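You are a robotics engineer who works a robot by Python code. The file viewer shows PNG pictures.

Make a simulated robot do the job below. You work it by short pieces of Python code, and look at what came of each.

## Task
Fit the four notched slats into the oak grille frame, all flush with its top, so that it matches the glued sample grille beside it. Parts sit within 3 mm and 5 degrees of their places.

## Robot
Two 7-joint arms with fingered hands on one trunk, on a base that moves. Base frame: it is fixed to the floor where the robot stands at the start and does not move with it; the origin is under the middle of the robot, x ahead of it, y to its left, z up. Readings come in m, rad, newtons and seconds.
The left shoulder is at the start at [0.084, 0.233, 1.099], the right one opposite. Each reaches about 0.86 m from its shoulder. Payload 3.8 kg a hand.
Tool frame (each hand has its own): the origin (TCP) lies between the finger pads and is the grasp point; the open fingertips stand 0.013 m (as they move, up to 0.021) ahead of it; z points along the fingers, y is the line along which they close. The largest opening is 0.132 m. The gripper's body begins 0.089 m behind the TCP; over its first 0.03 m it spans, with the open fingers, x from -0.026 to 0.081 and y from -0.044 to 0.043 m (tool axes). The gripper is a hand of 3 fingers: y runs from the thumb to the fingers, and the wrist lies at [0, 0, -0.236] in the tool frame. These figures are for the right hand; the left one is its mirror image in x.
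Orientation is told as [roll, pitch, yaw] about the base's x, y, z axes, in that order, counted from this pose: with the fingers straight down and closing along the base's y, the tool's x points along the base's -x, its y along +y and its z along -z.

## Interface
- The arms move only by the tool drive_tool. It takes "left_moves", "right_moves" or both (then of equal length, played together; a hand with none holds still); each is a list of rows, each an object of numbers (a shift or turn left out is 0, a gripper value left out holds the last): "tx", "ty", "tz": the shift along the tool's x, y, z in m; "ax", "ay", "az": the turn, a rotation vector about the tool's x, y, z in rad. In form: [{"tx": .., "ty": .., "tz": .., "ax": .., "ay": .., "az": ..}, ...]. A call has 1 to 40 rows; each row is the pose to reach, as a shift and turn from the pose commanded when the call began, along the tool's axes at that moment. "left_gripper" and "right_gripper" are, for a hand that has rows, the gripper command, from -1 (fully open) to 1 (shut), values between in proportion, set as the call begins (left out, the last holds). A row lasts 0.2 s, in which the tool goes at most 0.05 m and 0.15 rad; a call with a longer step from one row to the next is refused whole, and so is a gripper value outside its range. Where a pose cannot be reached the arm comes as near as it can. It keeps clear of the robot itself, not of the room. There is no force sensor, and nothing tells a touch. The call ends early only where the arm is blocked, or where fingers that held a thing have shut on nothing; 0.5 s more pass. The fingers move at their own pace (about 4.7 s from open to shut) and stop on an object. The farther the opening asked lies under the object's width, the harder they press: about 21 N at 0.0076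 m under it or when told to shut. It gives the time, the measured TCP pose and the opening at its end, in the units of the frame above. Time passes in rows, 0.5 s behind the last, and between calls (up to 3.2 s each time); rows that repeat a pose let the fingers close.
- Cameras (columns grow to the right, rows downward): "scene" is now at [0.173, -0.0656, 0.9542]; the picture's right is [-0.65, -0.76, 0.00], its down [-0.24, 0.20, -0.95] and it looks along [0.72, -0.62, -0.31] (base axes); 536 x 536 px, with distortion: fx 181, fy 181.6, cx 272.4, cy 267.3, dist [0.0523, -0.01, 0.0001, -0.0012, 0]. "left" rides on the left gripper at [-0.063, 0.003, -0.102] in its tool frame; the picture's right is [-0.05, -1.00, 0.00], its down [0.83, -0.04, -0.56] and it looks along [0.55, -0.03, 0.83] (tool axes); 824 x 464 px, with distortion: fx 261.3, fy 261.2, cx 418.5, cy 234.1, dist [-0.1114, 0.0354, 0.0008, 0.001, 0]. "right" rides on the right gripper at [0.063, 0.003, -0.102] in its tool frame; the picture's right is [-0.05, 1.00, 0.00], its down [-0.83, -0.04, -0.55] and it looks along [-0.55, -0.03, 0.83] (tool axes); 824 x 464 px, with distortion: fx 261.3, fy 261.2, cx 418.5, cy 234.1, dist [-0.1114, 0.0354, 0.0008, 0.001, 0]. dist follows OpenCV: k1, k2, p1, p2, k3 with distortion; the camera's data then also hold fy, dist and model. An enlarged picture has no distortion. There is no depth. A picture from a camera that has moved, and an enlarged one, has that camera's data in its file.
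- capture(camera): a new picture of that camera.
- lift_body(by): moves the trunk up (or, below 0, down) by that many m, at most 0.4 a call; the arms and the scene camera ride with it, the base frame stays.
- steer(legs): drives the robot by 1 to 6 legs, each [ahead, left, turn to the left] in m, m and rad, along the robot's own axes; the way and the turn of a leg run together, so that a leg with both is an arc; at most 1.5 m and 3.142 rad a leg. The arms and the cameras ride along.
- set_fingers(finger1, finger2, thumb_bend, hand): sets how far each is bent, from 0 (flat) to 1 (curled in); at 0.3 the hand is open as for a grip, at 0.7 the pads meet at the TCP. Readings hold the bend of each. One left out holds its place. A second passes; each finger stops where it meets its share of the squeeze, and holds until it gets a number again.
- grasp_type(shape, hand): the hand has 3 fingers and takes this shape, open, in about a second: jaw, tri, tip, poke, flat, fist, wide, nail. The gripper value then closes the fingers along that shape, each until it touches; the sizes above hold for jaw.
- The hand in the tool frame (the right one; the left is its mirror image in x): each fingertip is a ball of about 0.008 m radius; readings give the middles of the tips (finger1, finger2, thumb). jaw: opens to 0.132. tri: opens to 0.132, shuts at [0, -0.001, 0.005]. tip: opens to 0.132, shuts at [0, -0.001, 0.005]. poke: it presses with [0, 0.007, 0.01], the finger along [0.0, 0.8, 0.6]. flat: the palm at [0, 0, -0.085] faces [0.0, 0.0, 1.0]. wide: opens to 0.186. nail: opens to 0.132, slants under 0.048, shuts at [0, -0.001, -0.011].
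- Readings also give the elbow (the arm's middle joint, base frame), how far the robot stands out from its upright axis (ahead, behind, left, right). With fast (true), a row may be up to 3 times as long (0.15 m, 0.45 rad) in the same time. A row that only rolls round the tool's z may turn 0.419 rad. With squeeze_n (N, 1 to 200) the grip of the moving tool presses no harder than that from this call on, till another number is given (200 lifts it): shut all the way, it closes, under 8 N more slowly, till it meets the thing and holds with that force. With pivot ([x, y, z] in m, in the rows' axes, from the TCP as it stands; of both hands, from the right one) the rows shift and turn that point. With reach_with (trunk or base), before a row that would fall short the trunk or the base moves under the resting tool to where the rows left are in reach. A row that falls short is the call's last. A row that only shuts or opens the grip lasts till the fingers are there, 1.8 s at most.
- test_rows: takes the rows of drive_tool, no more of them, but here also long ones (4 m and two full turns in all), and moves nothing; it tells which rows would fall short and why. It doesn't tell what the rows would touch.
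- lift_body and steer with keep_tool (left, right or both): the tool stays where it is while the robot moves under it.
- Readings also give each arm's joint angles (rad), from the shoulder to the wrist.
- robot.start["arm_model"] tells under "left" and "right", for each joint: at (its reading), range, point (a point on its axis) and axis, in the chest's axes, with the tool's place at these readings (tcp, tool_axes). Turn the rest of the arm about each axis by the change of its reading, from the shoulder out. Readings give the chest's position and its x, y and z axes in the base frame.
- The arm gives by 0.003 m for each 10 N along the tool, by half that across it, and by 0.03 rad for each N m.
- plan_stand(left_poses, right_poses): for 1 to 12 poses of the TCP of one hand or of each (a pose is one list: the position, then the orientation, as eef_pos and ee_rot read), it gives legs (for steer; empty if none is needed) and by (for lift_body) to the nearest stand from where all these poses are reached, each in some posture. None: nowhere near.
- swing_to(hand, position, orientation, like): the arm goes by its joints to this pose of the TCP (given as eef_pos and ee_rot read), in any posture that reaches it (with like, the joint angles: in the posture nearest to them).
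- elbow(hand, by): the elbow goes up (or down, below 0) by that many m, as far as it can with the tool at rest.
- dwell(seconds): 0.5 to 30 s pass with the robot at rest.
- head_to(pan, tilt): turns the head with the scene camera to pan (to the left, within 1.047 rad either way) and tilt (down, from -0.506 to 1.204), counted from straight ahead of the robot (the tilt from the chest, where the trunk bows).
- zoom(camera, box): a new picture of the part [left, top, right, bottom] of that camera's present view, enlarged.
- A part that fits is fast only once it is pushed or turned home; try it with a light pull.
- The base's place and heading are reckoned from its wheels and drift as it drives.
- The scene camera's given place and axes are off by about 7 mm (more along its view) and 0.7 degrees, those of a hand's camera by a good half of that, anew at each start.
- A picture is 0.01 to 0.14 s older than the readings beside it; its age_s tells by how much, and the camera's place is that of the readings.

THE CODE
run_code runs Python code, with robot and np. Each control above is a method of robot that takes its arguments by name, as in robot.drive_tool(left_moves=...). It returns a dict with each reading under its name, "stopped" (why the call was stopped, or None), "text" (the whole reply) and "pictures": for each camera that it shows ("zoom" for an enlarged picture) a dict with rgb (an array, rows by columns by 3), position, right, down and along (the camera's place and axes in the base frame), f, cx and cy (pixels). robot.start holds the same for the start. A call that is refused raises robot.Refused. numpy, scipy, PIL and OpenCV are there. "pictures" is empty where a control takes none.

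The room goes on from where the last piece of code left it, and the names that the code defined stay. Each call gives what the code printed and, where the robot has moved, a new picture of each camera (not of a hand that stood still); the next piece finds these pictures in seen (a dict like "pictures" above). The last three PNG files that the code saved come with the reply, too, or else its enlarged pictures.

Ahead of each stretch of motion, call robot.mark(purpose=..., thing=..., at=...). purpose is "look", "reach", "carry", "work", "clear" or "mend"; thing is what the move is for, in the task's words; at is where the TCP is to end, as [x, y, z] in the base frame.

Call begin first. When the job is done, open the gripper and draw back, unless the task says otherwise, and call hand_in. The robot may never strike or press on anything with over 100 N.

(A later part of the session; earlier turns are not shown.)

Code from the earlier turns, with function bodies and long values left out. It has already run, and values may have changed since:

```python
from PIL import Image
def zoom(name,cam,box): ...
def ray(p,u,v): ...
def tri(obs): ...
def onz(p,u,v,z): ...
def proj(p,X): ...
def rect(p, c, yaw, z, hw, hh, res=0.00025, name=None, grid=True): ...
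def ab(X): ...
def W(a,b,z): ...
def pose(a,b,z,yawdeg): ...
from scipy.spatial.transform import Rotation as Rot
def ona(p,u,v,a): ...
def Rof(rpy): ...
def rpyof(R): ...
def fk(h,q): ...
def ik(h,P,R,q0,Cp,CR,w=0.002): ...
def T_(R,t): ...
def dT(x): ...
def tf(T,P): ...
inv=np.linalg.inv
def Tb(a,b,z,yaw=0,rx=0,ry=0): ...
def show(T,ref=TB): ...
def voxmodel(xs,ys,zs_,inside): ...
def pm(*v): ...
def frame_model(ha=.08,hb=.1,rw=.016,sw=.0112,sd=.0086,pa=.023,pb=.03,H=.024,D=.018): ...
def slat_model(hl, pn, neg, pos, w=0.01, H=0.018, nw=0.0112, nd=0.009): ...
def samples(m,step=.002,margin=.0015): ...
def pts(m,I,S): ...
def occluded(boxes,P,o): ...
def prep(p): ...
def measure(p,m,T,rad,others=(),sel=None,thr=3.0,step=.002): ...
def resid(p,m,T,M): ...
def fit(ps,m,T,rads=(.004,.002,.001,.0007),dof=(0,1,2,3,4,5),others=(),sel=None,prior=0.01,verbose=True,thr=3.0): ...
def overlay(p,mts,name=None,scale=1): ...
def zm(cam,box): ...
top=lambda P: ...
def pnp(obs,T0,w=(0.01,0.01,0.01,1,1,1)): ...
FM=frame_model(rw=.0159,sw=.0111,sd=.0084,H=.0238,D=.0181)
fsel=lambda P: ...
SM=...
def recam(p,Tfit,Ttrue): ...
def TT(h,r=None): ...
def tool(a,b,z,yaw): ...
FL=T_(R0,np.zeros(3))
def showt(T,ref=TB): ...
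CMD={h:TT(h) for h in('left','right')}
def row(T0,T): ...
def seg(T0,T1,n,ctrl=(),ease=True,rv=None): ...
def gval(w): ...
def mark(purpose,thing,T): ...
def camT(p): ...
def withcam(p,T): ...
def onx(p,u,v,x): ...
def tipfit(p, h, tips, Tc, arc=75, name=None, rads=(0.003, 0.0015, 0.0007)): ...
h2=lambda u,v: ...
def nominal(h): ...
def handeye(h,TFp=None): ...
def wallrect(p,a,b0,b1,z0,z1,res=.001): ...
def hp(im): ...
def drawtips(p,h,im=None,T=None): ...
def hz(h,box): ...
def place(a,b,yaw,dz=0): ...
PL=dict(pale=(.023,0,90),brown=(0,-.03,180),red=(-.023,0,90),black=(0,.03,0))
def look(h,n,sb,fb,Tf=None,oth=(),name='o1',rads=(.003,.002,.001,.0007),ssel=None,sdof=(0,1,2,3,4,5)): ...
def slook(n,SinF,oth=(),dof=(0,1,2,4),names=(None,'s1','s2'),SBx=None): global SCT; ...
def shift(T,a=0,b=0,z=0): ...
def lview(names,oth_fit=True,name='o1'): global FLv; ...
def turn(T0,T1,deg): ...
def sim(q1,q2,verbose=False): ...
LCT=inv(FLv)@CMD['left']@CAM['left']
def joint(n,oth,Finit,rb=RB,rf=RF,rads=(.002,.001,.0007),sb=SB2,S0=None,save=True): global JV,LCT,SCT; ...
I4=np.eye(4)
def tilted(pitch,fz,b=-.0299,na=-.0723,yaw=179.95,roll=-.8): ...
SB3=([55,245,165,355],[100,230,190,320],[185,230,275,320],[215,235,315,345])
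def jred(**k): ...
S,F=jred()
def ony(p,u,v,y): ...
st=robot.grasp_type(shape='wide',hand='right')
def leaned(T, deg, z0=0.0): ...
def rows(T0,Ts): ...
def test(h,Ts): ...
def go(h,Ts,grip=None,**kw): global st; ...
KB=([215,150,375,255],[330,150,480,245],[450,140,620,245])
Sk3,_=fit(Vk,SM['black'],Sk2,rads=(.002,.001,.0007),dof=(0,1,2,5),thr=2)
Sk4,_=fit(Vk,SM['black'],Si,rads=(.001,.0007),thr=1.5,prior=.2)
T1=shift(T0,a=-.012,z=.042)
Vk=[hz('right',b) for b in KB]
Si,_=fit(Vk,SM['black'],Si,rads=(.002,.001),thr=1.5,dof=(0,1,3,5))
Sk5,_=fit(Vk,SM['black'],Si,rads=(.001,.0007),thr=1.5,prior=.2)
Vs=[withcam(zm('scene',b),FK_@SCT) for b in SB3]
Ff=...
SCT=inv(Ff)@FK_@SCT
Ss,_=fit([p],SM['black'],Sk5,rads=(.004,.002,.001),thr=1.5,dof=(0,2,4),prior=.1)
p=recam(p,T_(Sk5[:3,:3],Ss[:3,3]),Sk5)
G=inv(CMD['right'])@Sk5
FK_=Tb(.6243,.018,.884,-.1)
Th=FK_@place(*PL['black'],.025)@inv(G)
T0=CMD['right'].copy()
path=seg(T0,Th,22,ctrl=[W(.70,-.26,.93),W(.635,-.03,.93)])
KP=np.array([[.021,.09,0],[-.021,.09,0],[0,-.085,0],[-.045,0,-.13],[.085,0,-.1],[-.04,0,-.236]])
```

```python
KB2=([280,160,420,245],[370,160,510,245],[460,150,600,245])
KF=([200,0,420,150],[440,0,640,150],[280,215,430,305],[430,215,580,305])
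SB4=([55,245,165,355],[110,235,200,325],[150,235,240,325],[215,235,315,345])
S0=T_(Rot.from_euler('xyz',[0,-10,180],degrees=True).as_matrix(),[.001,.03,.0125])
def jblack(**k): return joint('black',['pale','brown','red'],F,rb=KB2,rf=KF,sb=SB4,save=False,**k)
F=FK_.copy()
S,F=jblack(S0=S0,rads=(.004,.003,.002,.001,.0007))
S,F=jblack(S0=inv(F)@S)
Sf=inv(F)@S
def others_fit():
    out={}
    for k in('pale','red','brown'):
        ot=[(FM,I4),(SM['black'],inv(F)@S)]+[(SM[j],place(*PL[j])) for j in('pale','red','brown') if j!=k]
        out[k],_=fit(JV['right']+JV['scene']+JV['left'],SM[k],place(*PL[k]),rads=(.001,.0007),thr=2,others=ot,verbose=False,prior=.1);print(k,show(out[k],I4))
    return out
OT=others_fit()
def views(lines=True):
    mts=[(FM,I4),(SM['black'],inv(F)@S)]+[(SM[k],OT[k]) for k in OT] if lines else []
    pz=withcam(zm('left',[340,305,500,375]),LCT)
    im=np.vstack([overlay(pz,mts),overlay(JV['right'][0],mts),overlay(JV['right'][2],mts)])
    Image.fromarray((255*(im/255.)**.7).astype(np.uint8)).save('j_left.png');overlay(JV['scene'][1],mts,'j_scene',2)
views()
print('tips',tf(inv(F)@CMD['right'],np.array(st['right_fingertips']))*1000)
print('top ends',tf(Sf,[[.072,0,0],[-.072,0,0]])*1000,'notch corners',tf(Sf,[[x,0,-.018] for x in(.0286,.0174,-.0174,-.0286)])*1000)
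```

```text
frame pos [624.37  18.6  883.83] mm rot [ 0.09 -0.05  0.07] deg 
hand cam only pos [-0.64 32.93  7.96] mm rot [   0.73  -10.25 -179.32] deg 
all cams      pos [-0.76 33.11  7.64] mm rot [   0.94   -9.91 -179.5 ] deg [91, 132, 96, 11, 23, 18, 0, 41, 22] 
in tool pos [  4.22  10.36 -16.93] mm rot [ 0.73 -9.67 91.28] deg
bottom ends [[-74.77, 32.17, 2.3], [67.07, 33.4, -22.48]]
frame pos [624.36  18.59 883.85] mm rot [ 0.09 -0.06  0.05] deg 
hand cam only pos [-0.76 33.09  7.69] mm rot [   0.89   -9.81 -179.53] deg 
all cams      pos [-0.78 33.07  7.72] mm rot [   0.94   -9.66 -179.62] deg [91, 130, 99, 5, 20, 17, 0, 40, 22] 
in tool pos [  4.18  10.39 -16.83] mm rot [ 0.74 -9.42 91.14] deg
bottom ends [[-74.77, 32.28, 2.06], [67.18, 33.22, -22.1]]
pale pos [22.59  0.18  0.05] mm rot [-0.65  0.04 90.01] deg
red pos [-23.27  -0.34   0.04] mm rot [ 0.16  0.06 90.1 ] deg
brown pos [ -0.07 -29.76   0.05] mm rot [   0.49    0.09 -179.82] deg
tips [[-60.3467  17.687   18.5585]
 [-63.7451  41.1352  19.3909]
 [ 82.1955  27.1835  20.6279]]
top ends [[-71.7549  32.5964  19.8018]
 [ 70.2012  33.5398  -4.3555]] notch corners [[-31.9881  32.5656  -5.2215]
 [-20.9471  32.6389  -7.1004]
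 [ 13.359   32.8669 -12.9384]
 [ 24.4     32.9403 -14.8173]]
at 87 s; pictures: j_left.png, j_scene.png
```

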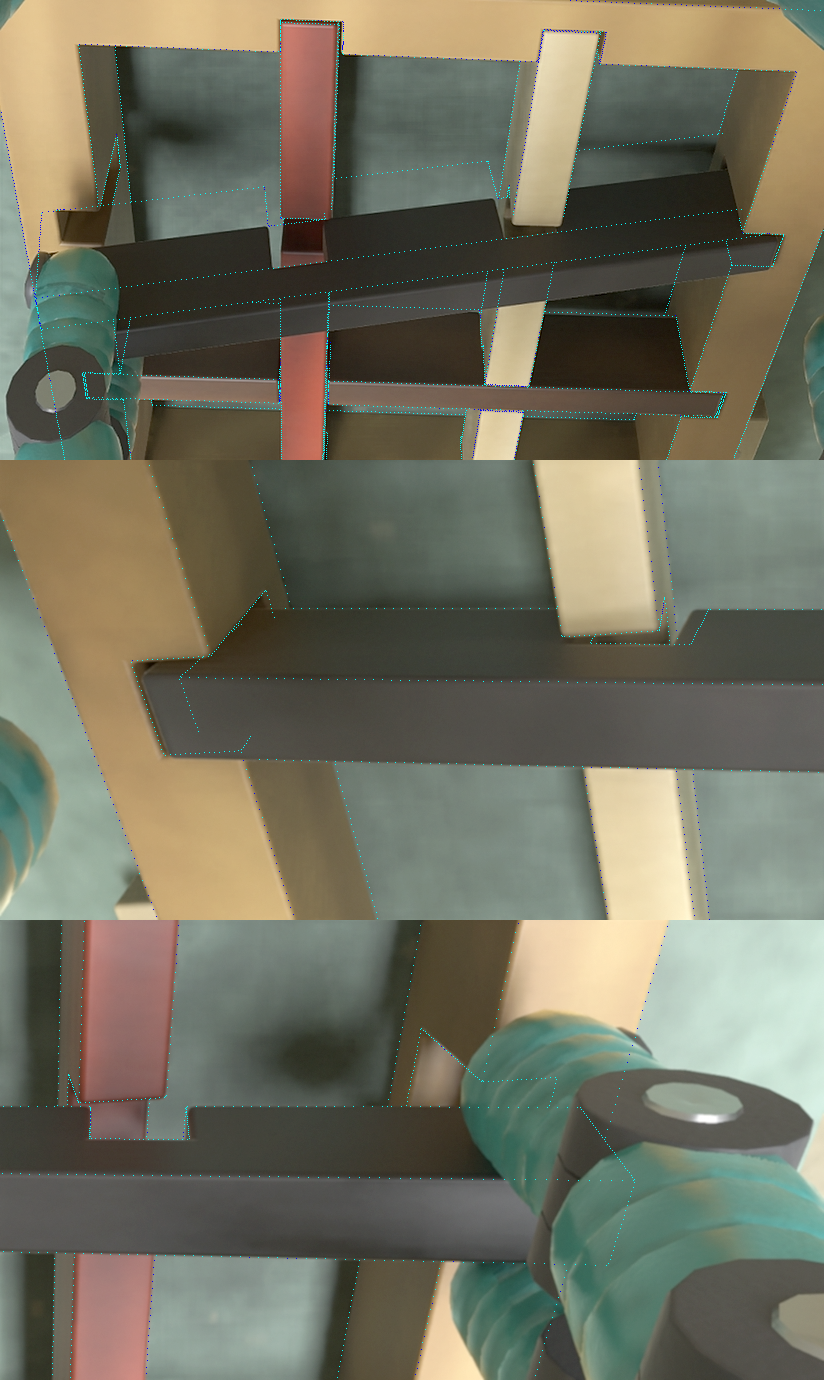

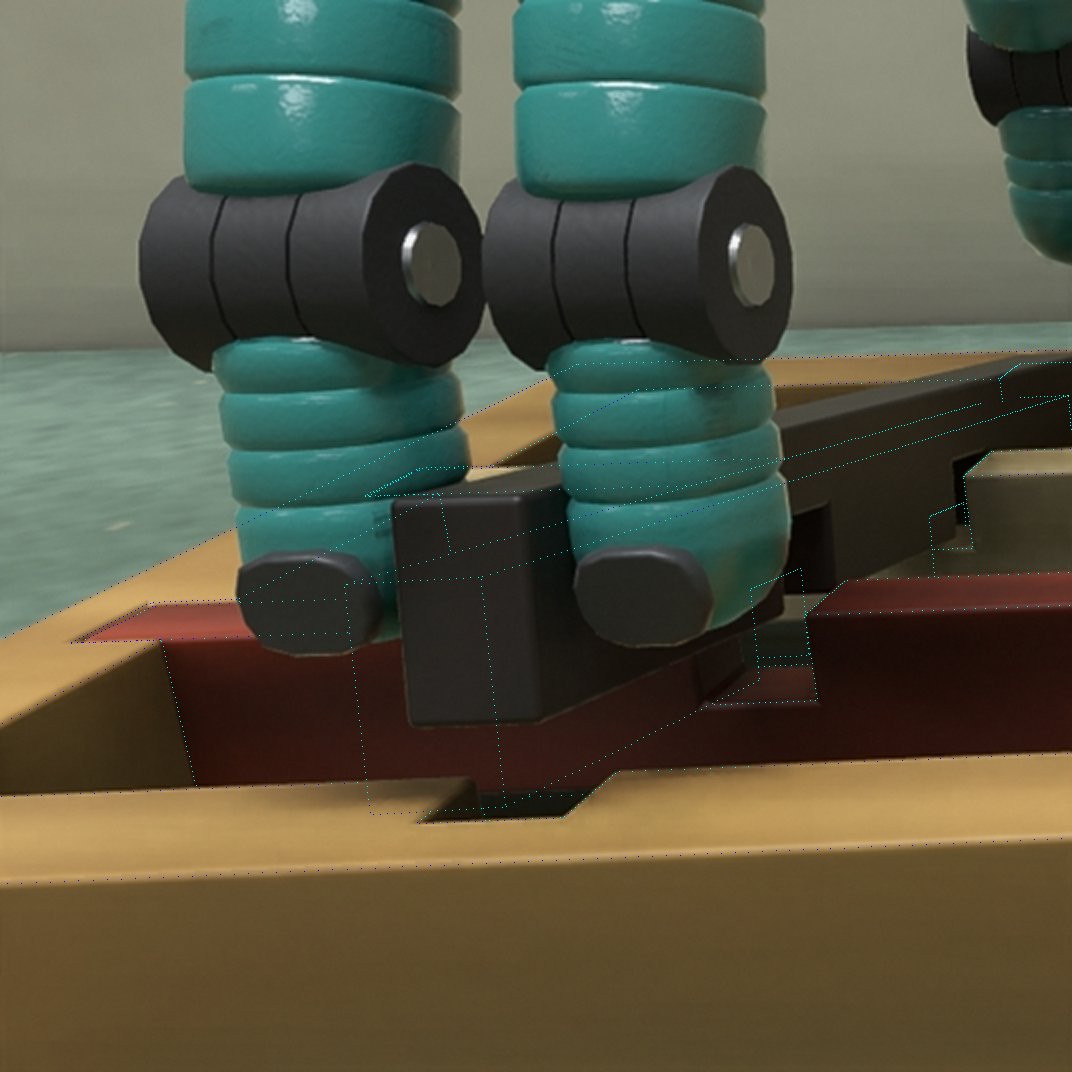

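```python
ps=JV['scene'][1];pr0=JV['right'][0];pr2=JV['right'][2]
S0=pnp([(ps,(.072,-.005,0),h2(391,500)),(ps,(.072,.005,0),h2(522,495)),(ps,(.072,.005,-.018),h2(540,722)),(ps,(.072,-.005,-.018),h2(410,728)),(pr0,(-.072,.005,0),(143,213)),(pr2,(.0286,.005,-.018),(191,186)),(pr0,(-.0174,.005,-.018),(696,149))],Sf,w=[0]*6)
S,F=jblack(S0=S0);Sf=inv(F)@S;views()
def rep():
    Sf=inv(F)@S
    print('tips',(tf(inv(F)@CMD['right'],np.array(st['right_fingertips']))*1000).round(1).tolist())
    print('top ends',(tf(Sf,[[.072,0,0],[-.072,0,0]])*1000).round(2).tolist(),'notch corners',(tf(Sf,[[x,0,-.018] for x in(.0286,.0174,-.0174,-.0286)])*1000).round(2).tolist())
rep()
```

```text
frame pos [624.35  18.59 883.84] mm rot [ 0.09 -0.06  0.05] deg 
hand cam only pos [-0.65 32.91  8.01] mm rot [   0.74  -10.13 -179.39] deg 
all cams      pos [-0.49 32.28  9.21] mm rot [   0.5    -9.84 -179.55] deg [92, 130, 97, 9, 27, 17, 0, 76, 73] 
in tool pos [  3.39  10.1  -15.35] mm rot [ 0.3  -9.59 91.21] deg
bottom ends [[-74.5, 31.54, 3.78], [67.38, 32.66, -20.82]]
tips [[-60.3, 17.7, 18.6], [-63.7, 41.1, 19.4], [82.2, 27.2, 20.6]]
top ends [[-71.43, 31.73, 21.51], [70.45, 32.84, -3.09]] notch corners [[-31.74, 31.88, -3.64], [-20.71, 31.97, -5.55], [13.58, 32.23, -11.5], [24.62, 32.32, -13.41]]
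at 87 s; pictures: j_left.png, j_scene.png
```

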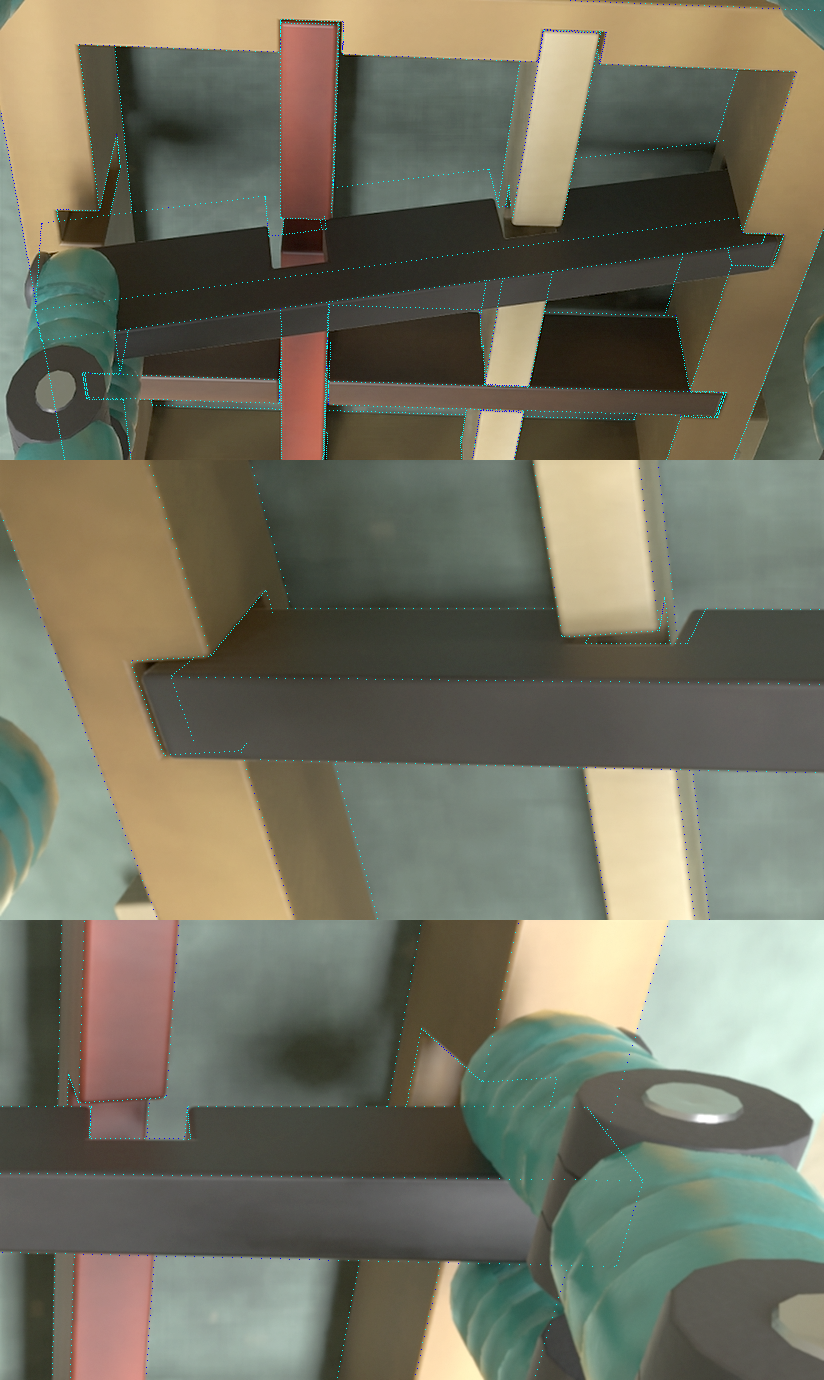

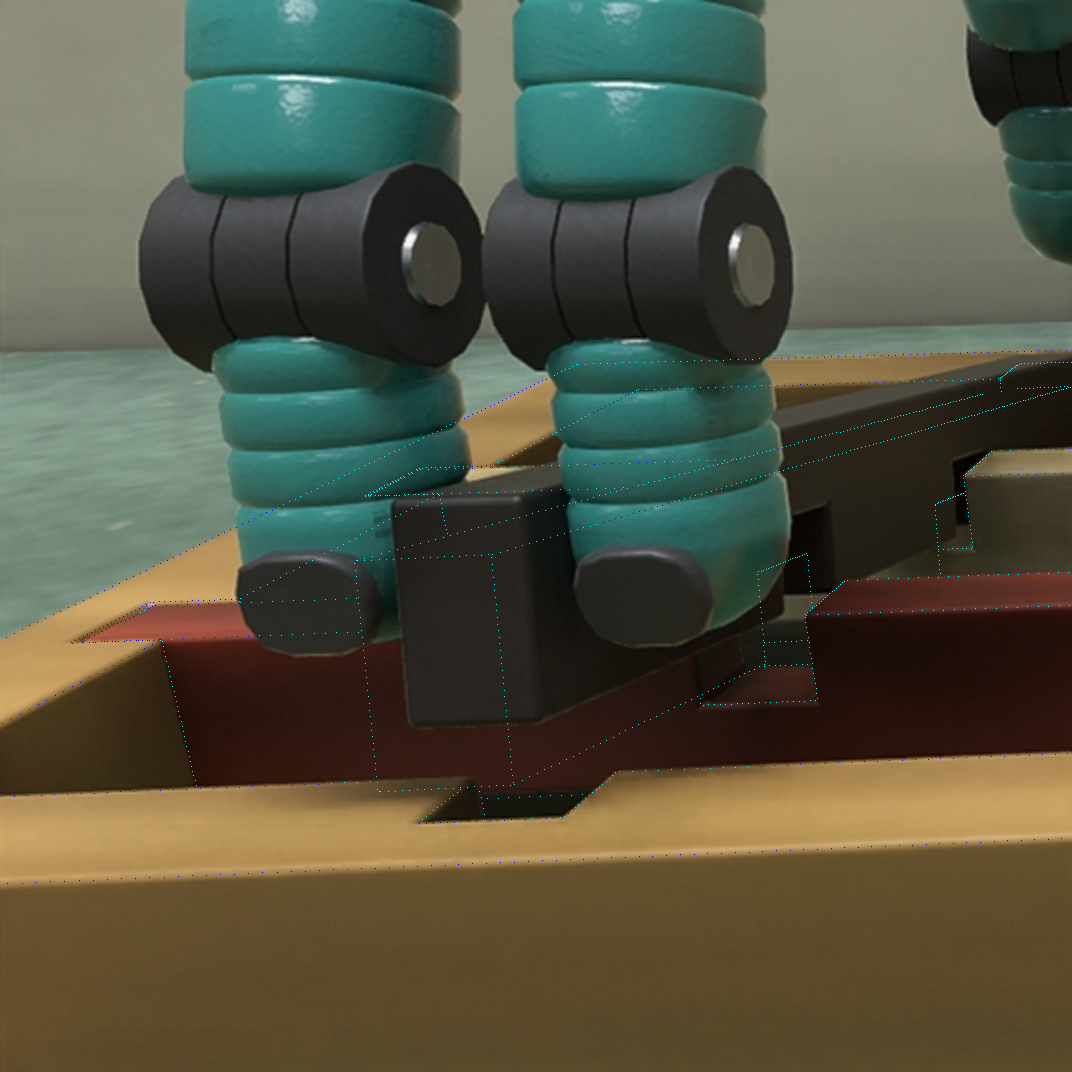

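```python
def allfit(S0,rads=(.0012,.0008,.0006)):
    ot=[(FM,I4)]+[(SM[k],OT[k]) for k in OT]
    ex=[withcam(zm('left',b),LCT) for b in([340,315,430,365],[410,310,500,360])]
    S_,Ms=fit(JV['right'][:3]+JV['scene']+JV['left']+ex,SM['black'],S0,rads=rads,thr=1.5,prior=.1,others=ot,verbose=False)
    print('black',show(S_,I4),[len(M) for M in Ms],'\nbottom ends',(tf(S_,[[.072,0,-.018],[-.072,0,-.018]])*1000).round(2).tolist())
    return F@S_
print(show(S0,I4))
S=allfit(S0);rep();views()
```

```text
pos [ 0.28 29.75 13.55] mm rot [  -1.34  -10.08 -179.22] deg
black pos [ 0.53 30.05 13.82] mm rot [  -0.11   -9.91 -179.52] deg [108, 130, 102, 47, 177, 173, 0, 164, 196, 119, 115] 
bottom ends [[-73.49, 29.46, 8.48], [68.36, 30.65, -16.31]]
tips [[-60.3, 17.7, 18.6], [-63.7, 41.1, 19.4], [82.2, 27.2, 20.6]]
top ends [[-70.39, 29.45, 26.21], [71.46, 30.65, 1.42]] notch corners [[-30.74, 29.82, 1.01], [-19.71, 29.91, -0.92], [14.57, 30.2, -6.91], [25.61, 30.29, -8.84]]
at 87 s; pictures: j_left.png, j_scene.png
```

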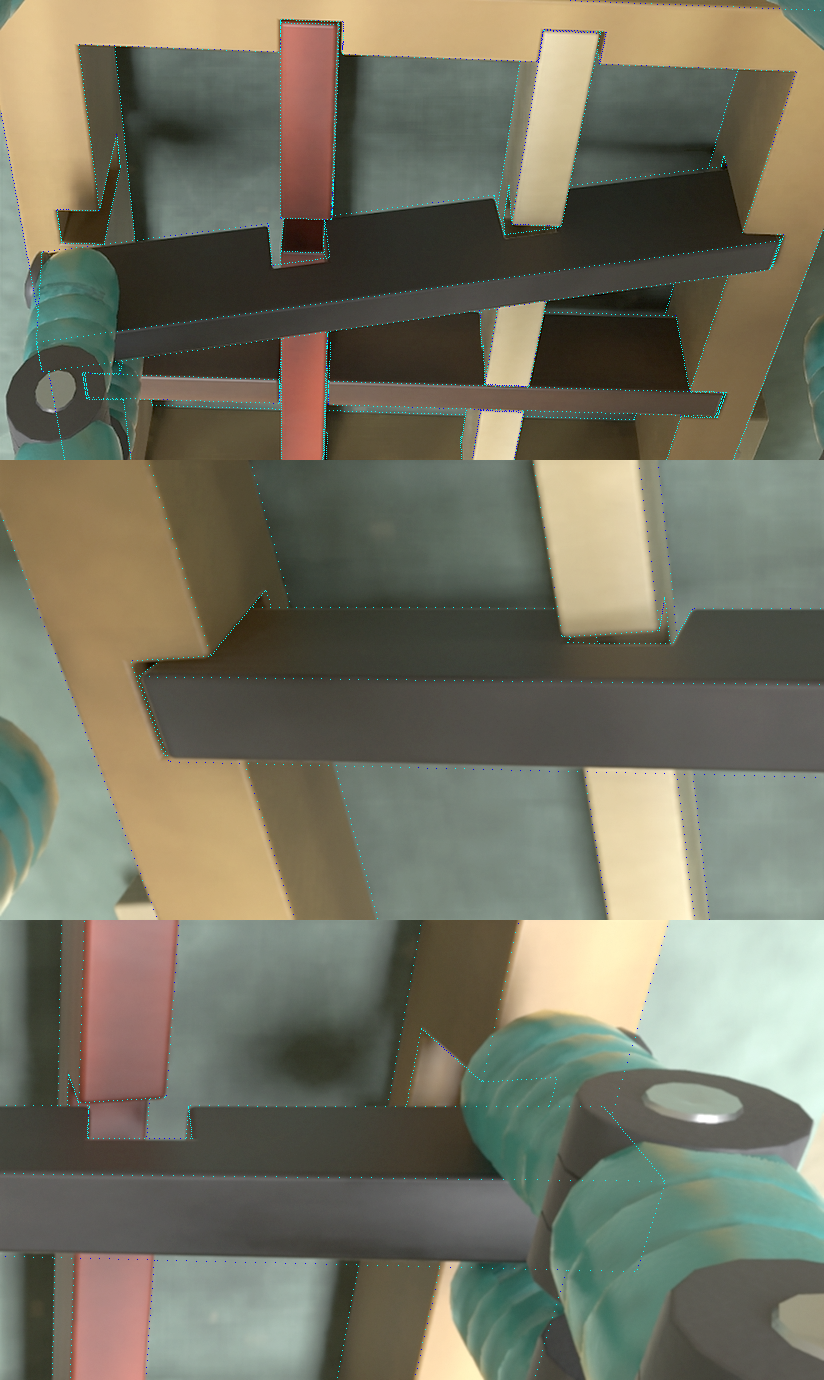

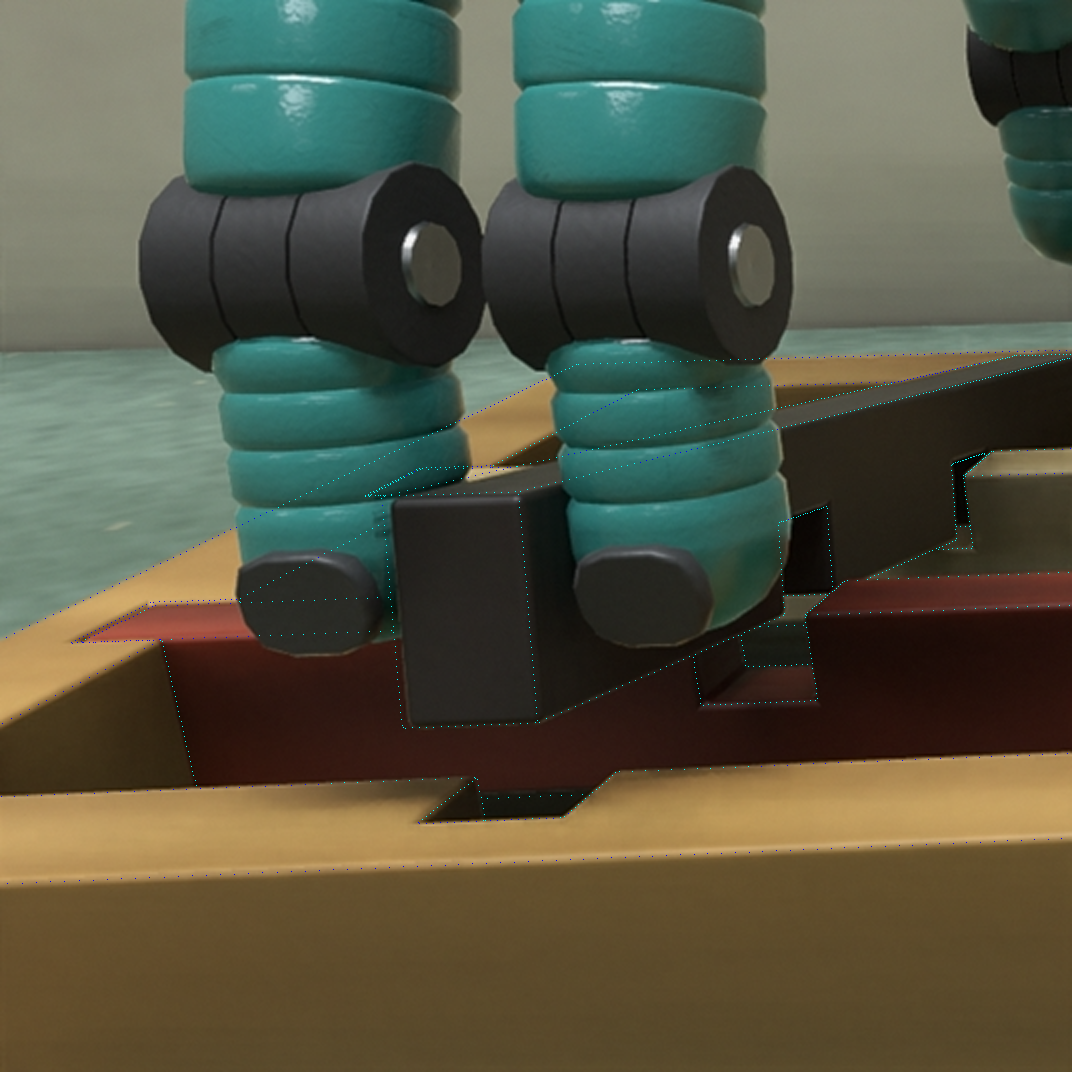

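```python
T0=CMD['right'].copy();Tn=shift(T0,a=-.0006,b=.0005,z=-.0072)
mark('mend','black notched slat',shift(Tn,a=.001,z=-.003))
go('right',seg(T0,Tn,4))
import io,contextlib
def kl(S0,rads=(.002,.0012,.0008,.0006)):
    global S,F
    with contextlib.redirect_stdout(io.StringIO()): _,F=jblack(S0=S0)
    print('frame',show(F));S=allfit(S0,rads);rep();views()
def kpose(a,z,pitch,b=.03):
    R=Rot.from_euler('xyz',[0,-pitch,180.2],degrees=True).as_matrix();return T_(R,np.array([a,b,z])-R@np.array([.072,0,-.018]))
kl(kpose(-.0732,.0004,5.4))
```

```text
t 88.7 stopped None 
 cmd  pos [633.33  47.89 901.23] mm rot [ 0.18  0.12 89.32] deg 
 meas pos [633.43  48.08 901.9 ] mm rot [ 0.29  0.23 89.09] deg 
 w 0.1277 [[0.0118, 0.073, 0.0049], [-0.0117, 0.0725, 0.006], [0.0007, -0.0726, 0.0036]] [0.31, 0.31, 0.32] [2.07, 0.463, -1.253, 1.543, -1.497, 1.634, 1.552] out [0.532, 0.28, 0.568, 0.302]
frame pos [623.7   18.76 884.15] mm rot [ 0.04 -0.12  0.11] deg
black pos [ 1.17 29.86 10.18] mm rot [  1.06  -6.52 179.99] deg [97, 111, 85, 34, 145, 147, 0, 176, 156, 105, 120] 
bottom ends [[-72.4, 29.53, 0.48], [70.66, 29.51, -15.88]]
tips [[-63.5, 18.3, 12.5], [-62.6, 41.8, 11.4], [82.3, 27.4, 13.1]]
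top ends [[-70.36, 29.87, 18.36], [72.71, 29.85, 2.0]] notch corners [[-29.29, 29.53, -4.45], [-18.16, 29.53, -5.73], [16.42, 29.52, -9.68], [27.54, 29.52, -10.95]]
at 89 s; pictures: scene, right, j_left.png, j_scene.png
```

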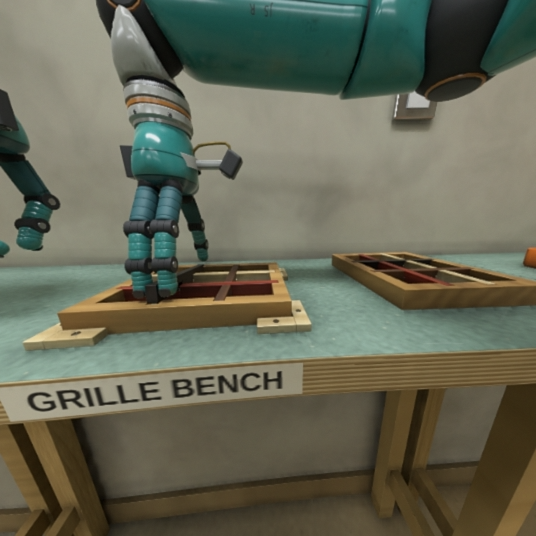

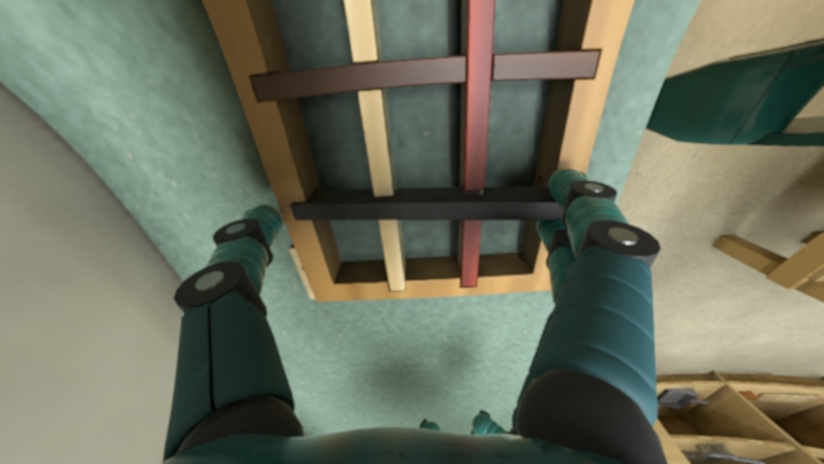

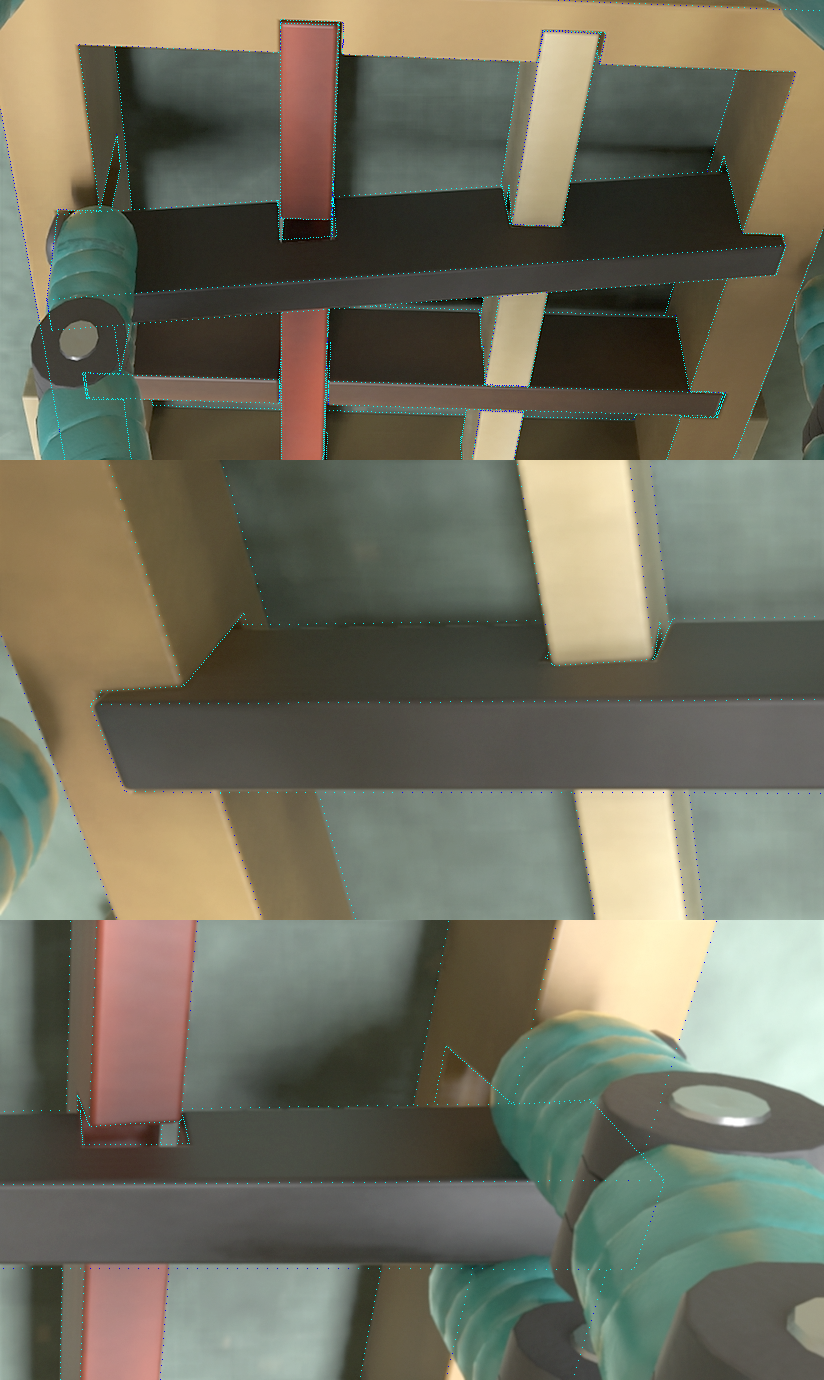

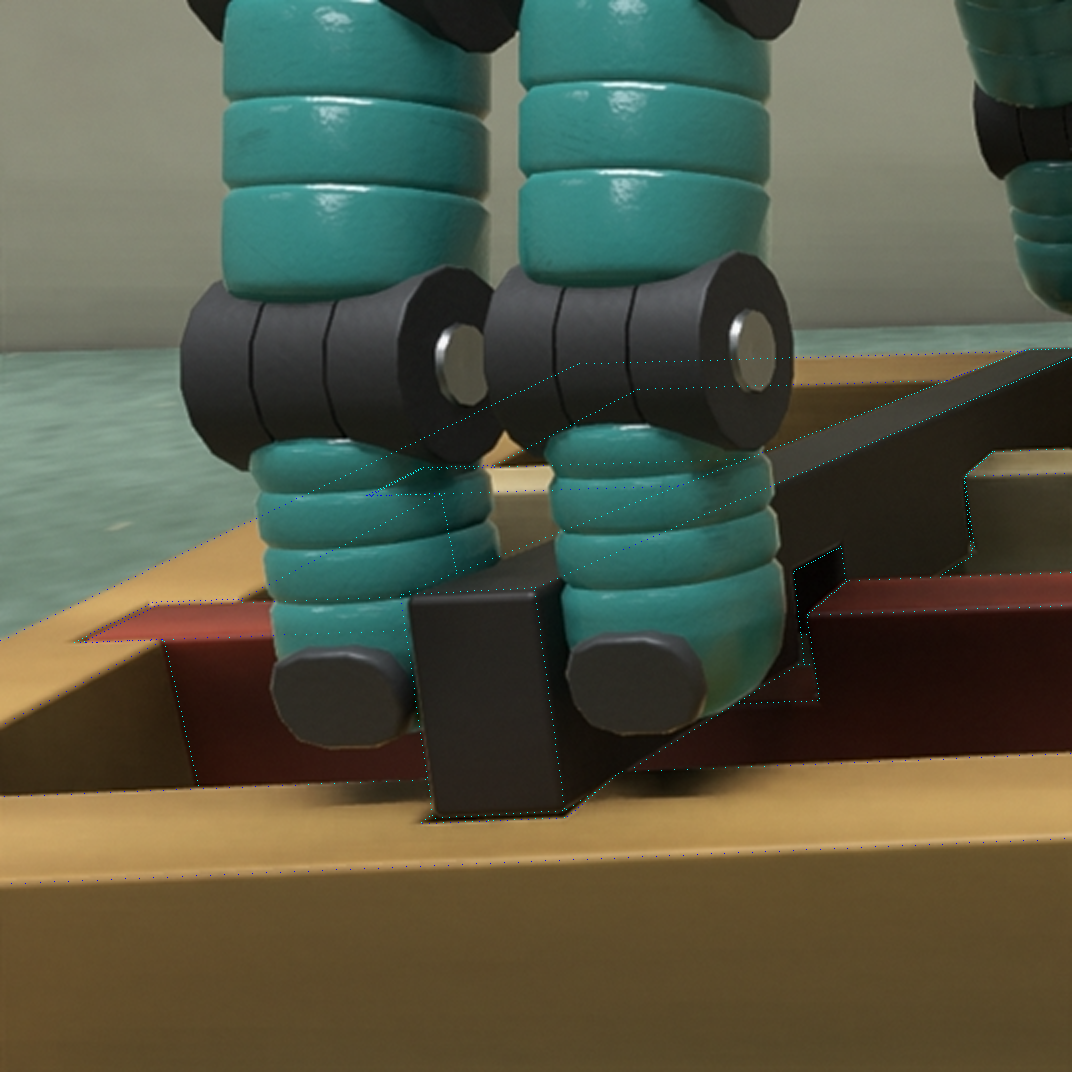

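```python
T0=CMD['right'].copy()
go('right',[shift(T0,a=a_,b=.0004,z=-d) for a_,d in[(.0007,.0001),(.001,.0007),(.001,.0015),(.0009,.0024),(.0008,.0031)]])
kl(kpose(-.0723,-.002,6.))
```

```text
t 90.0 stopped None 
 cmd  pos [634.13  48.29 898.13] mm rot [ 0.18  0.12 89.32] deg 
 meas pos [634.58  47.38 896.6 ] mm rot [ 0.17  0.34 89.09] deg 
 w 0.1271 [[0.0118, 0.073, 0.0049], [-0.0119, 0.071, 0.005], [0.0007, -0.0726, 0.0036]] [0.31, 0.32, 0.32] [2.066, 0.461, -1.257, 1.543, -1.503, 1.63, 1.552] out [0.532, 0.28, 0.568, 0.302]
frame pos [624.51  19.   884.51] mm rot [ 0.09 -0.04  0.06] deg
black pos [ 0.86 29.97  8.55] mm rot [  -0.7    -4.8  -179.95] deg [98, 108, 77, 26, 128, 130, 0, 194, 147, 115, 117] 
bottom ends [[-72.4, 30.13, -3.36], [71.1, 30.25, -15.42]]
tips [[-63.5, 18.4, 9.0], [-61.2, 42.1, 8.8], [82.2, 27.6, 9.7]]
top ends [[-70.89, 29.91, 14.57], [72.61, 30.04, 2.52]] notch corners [[-29.15, 30.17, -7.0], [-17.99, 30.18, -7.93], [16.69, 30.21, -10.85], [27.85, 30.22, -11.78]]
at 90 s; pictures: scene, right, j_left.png, j_scene.png
```

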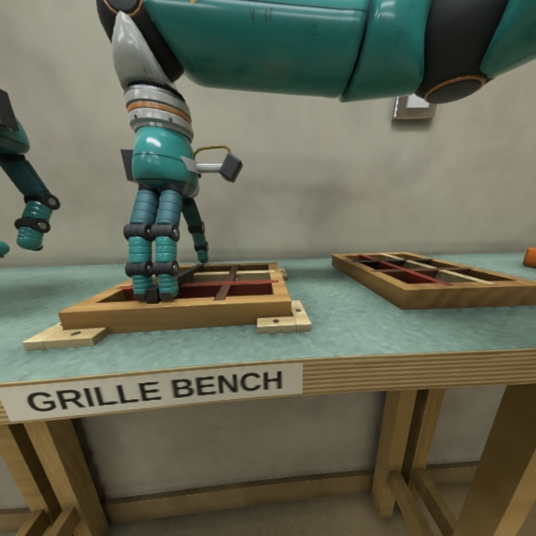

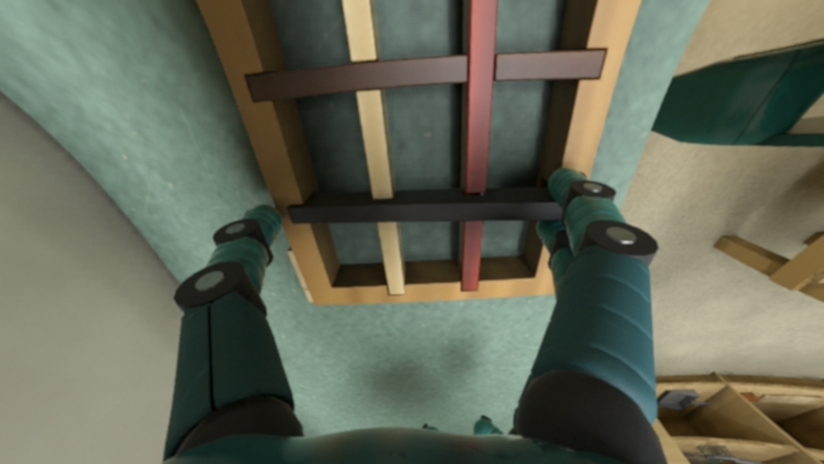

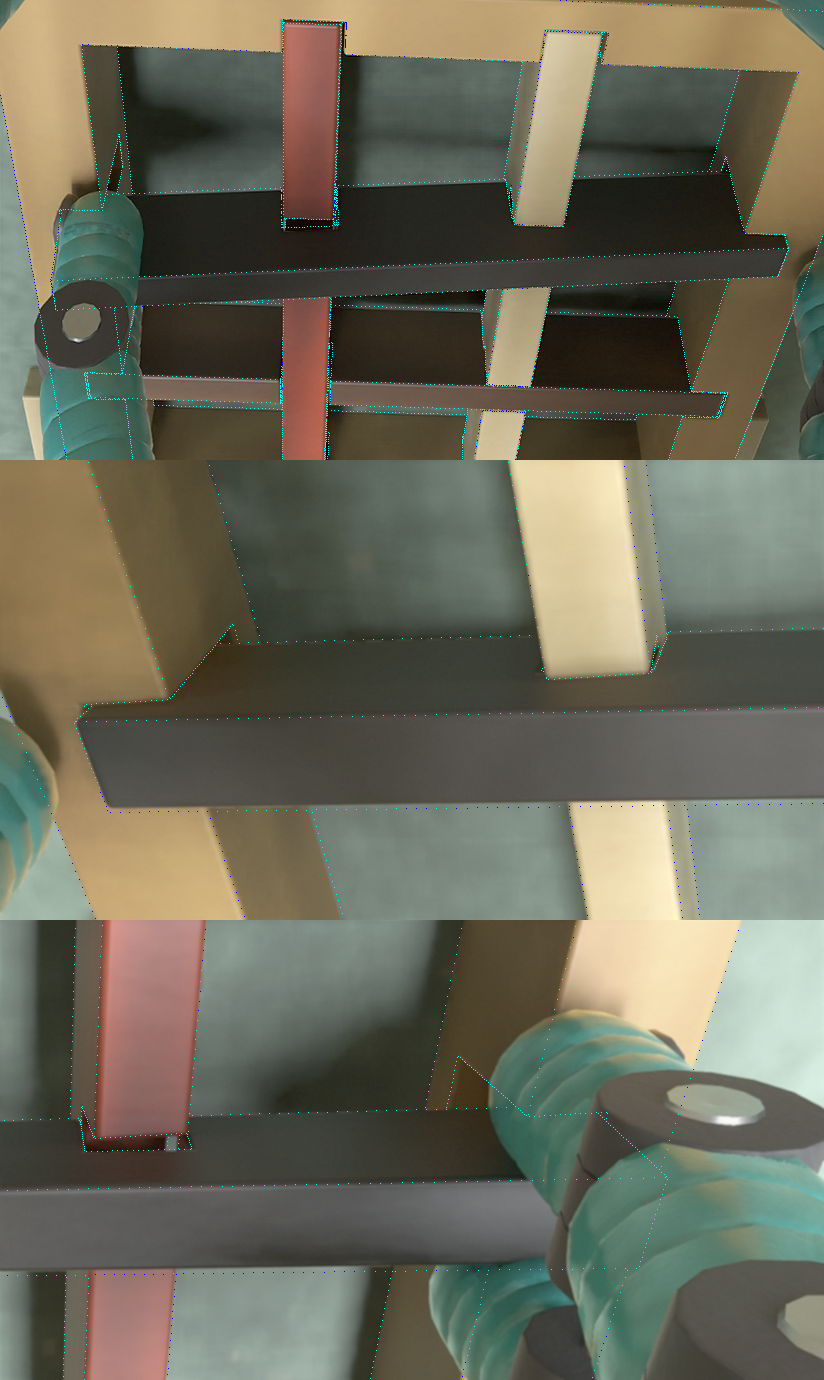

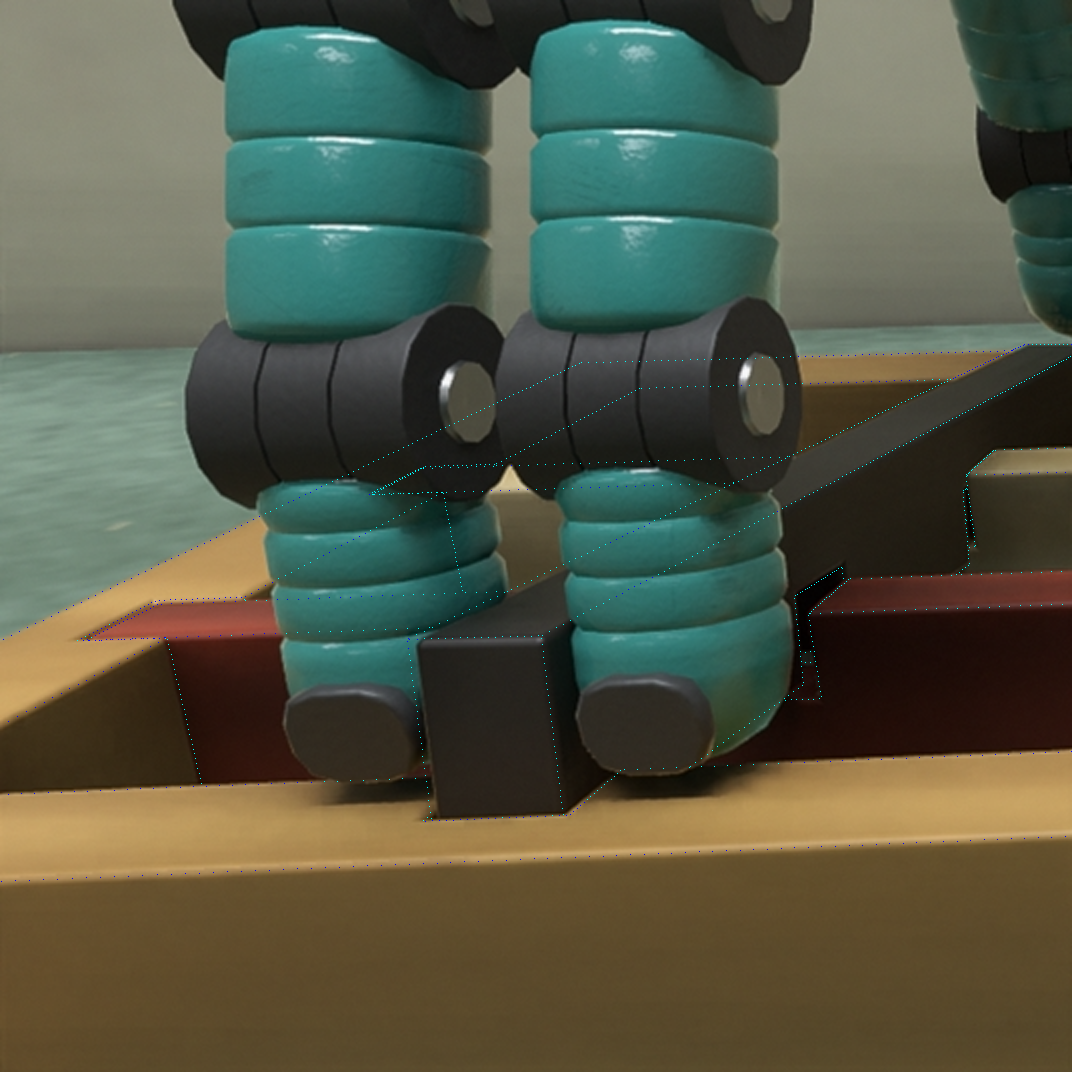

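```python
mark('clear','black notched slat',CMD['right'])
st=robot.set_fingers(hand='right',finger1=0.14);print(st['stopped'],st['right_fingertips'],st['right_bend'])
kl(inv(F)@S);views(False)
```

```text
None [[0.0122, 0.0755, 0.0049], [-0.0116, 0.0726, 0.0055], [0.0007, -0.0726, 0.0036]] [0.29, 0.31, 0.32]
frame pos [624.18  18.93 884.58] mm rot [0.06 0.01 0.03] deg
black pos [ 1.06 29.98  7.73] mm rot [ -0.01  -5.82 179.92] deg [84, 103, 82, 19, 127, 128, 0, 180, 137, 112, 106] 
bottom ends [[-72.4, 30.08, -2.88], [70.86, 29.89, -17.48]]
tips [[-65.7, 18.1, 8.9], [-62.5, 41.8, 8.2], [82.5, 27.8, 9.7]]
top ends [[-70.57, 30.07, 15.02], [72.69, 29.88, 0.43]] notch corners [[-29.22, 30.02, -7.28], [-18.08, 30.01, -8.42], [16.54, 29.96, -11.94], [27.68, 29.94, -13.08]]
at 91 s; pictures: scene, right, j_left.png, j_scene.png
```

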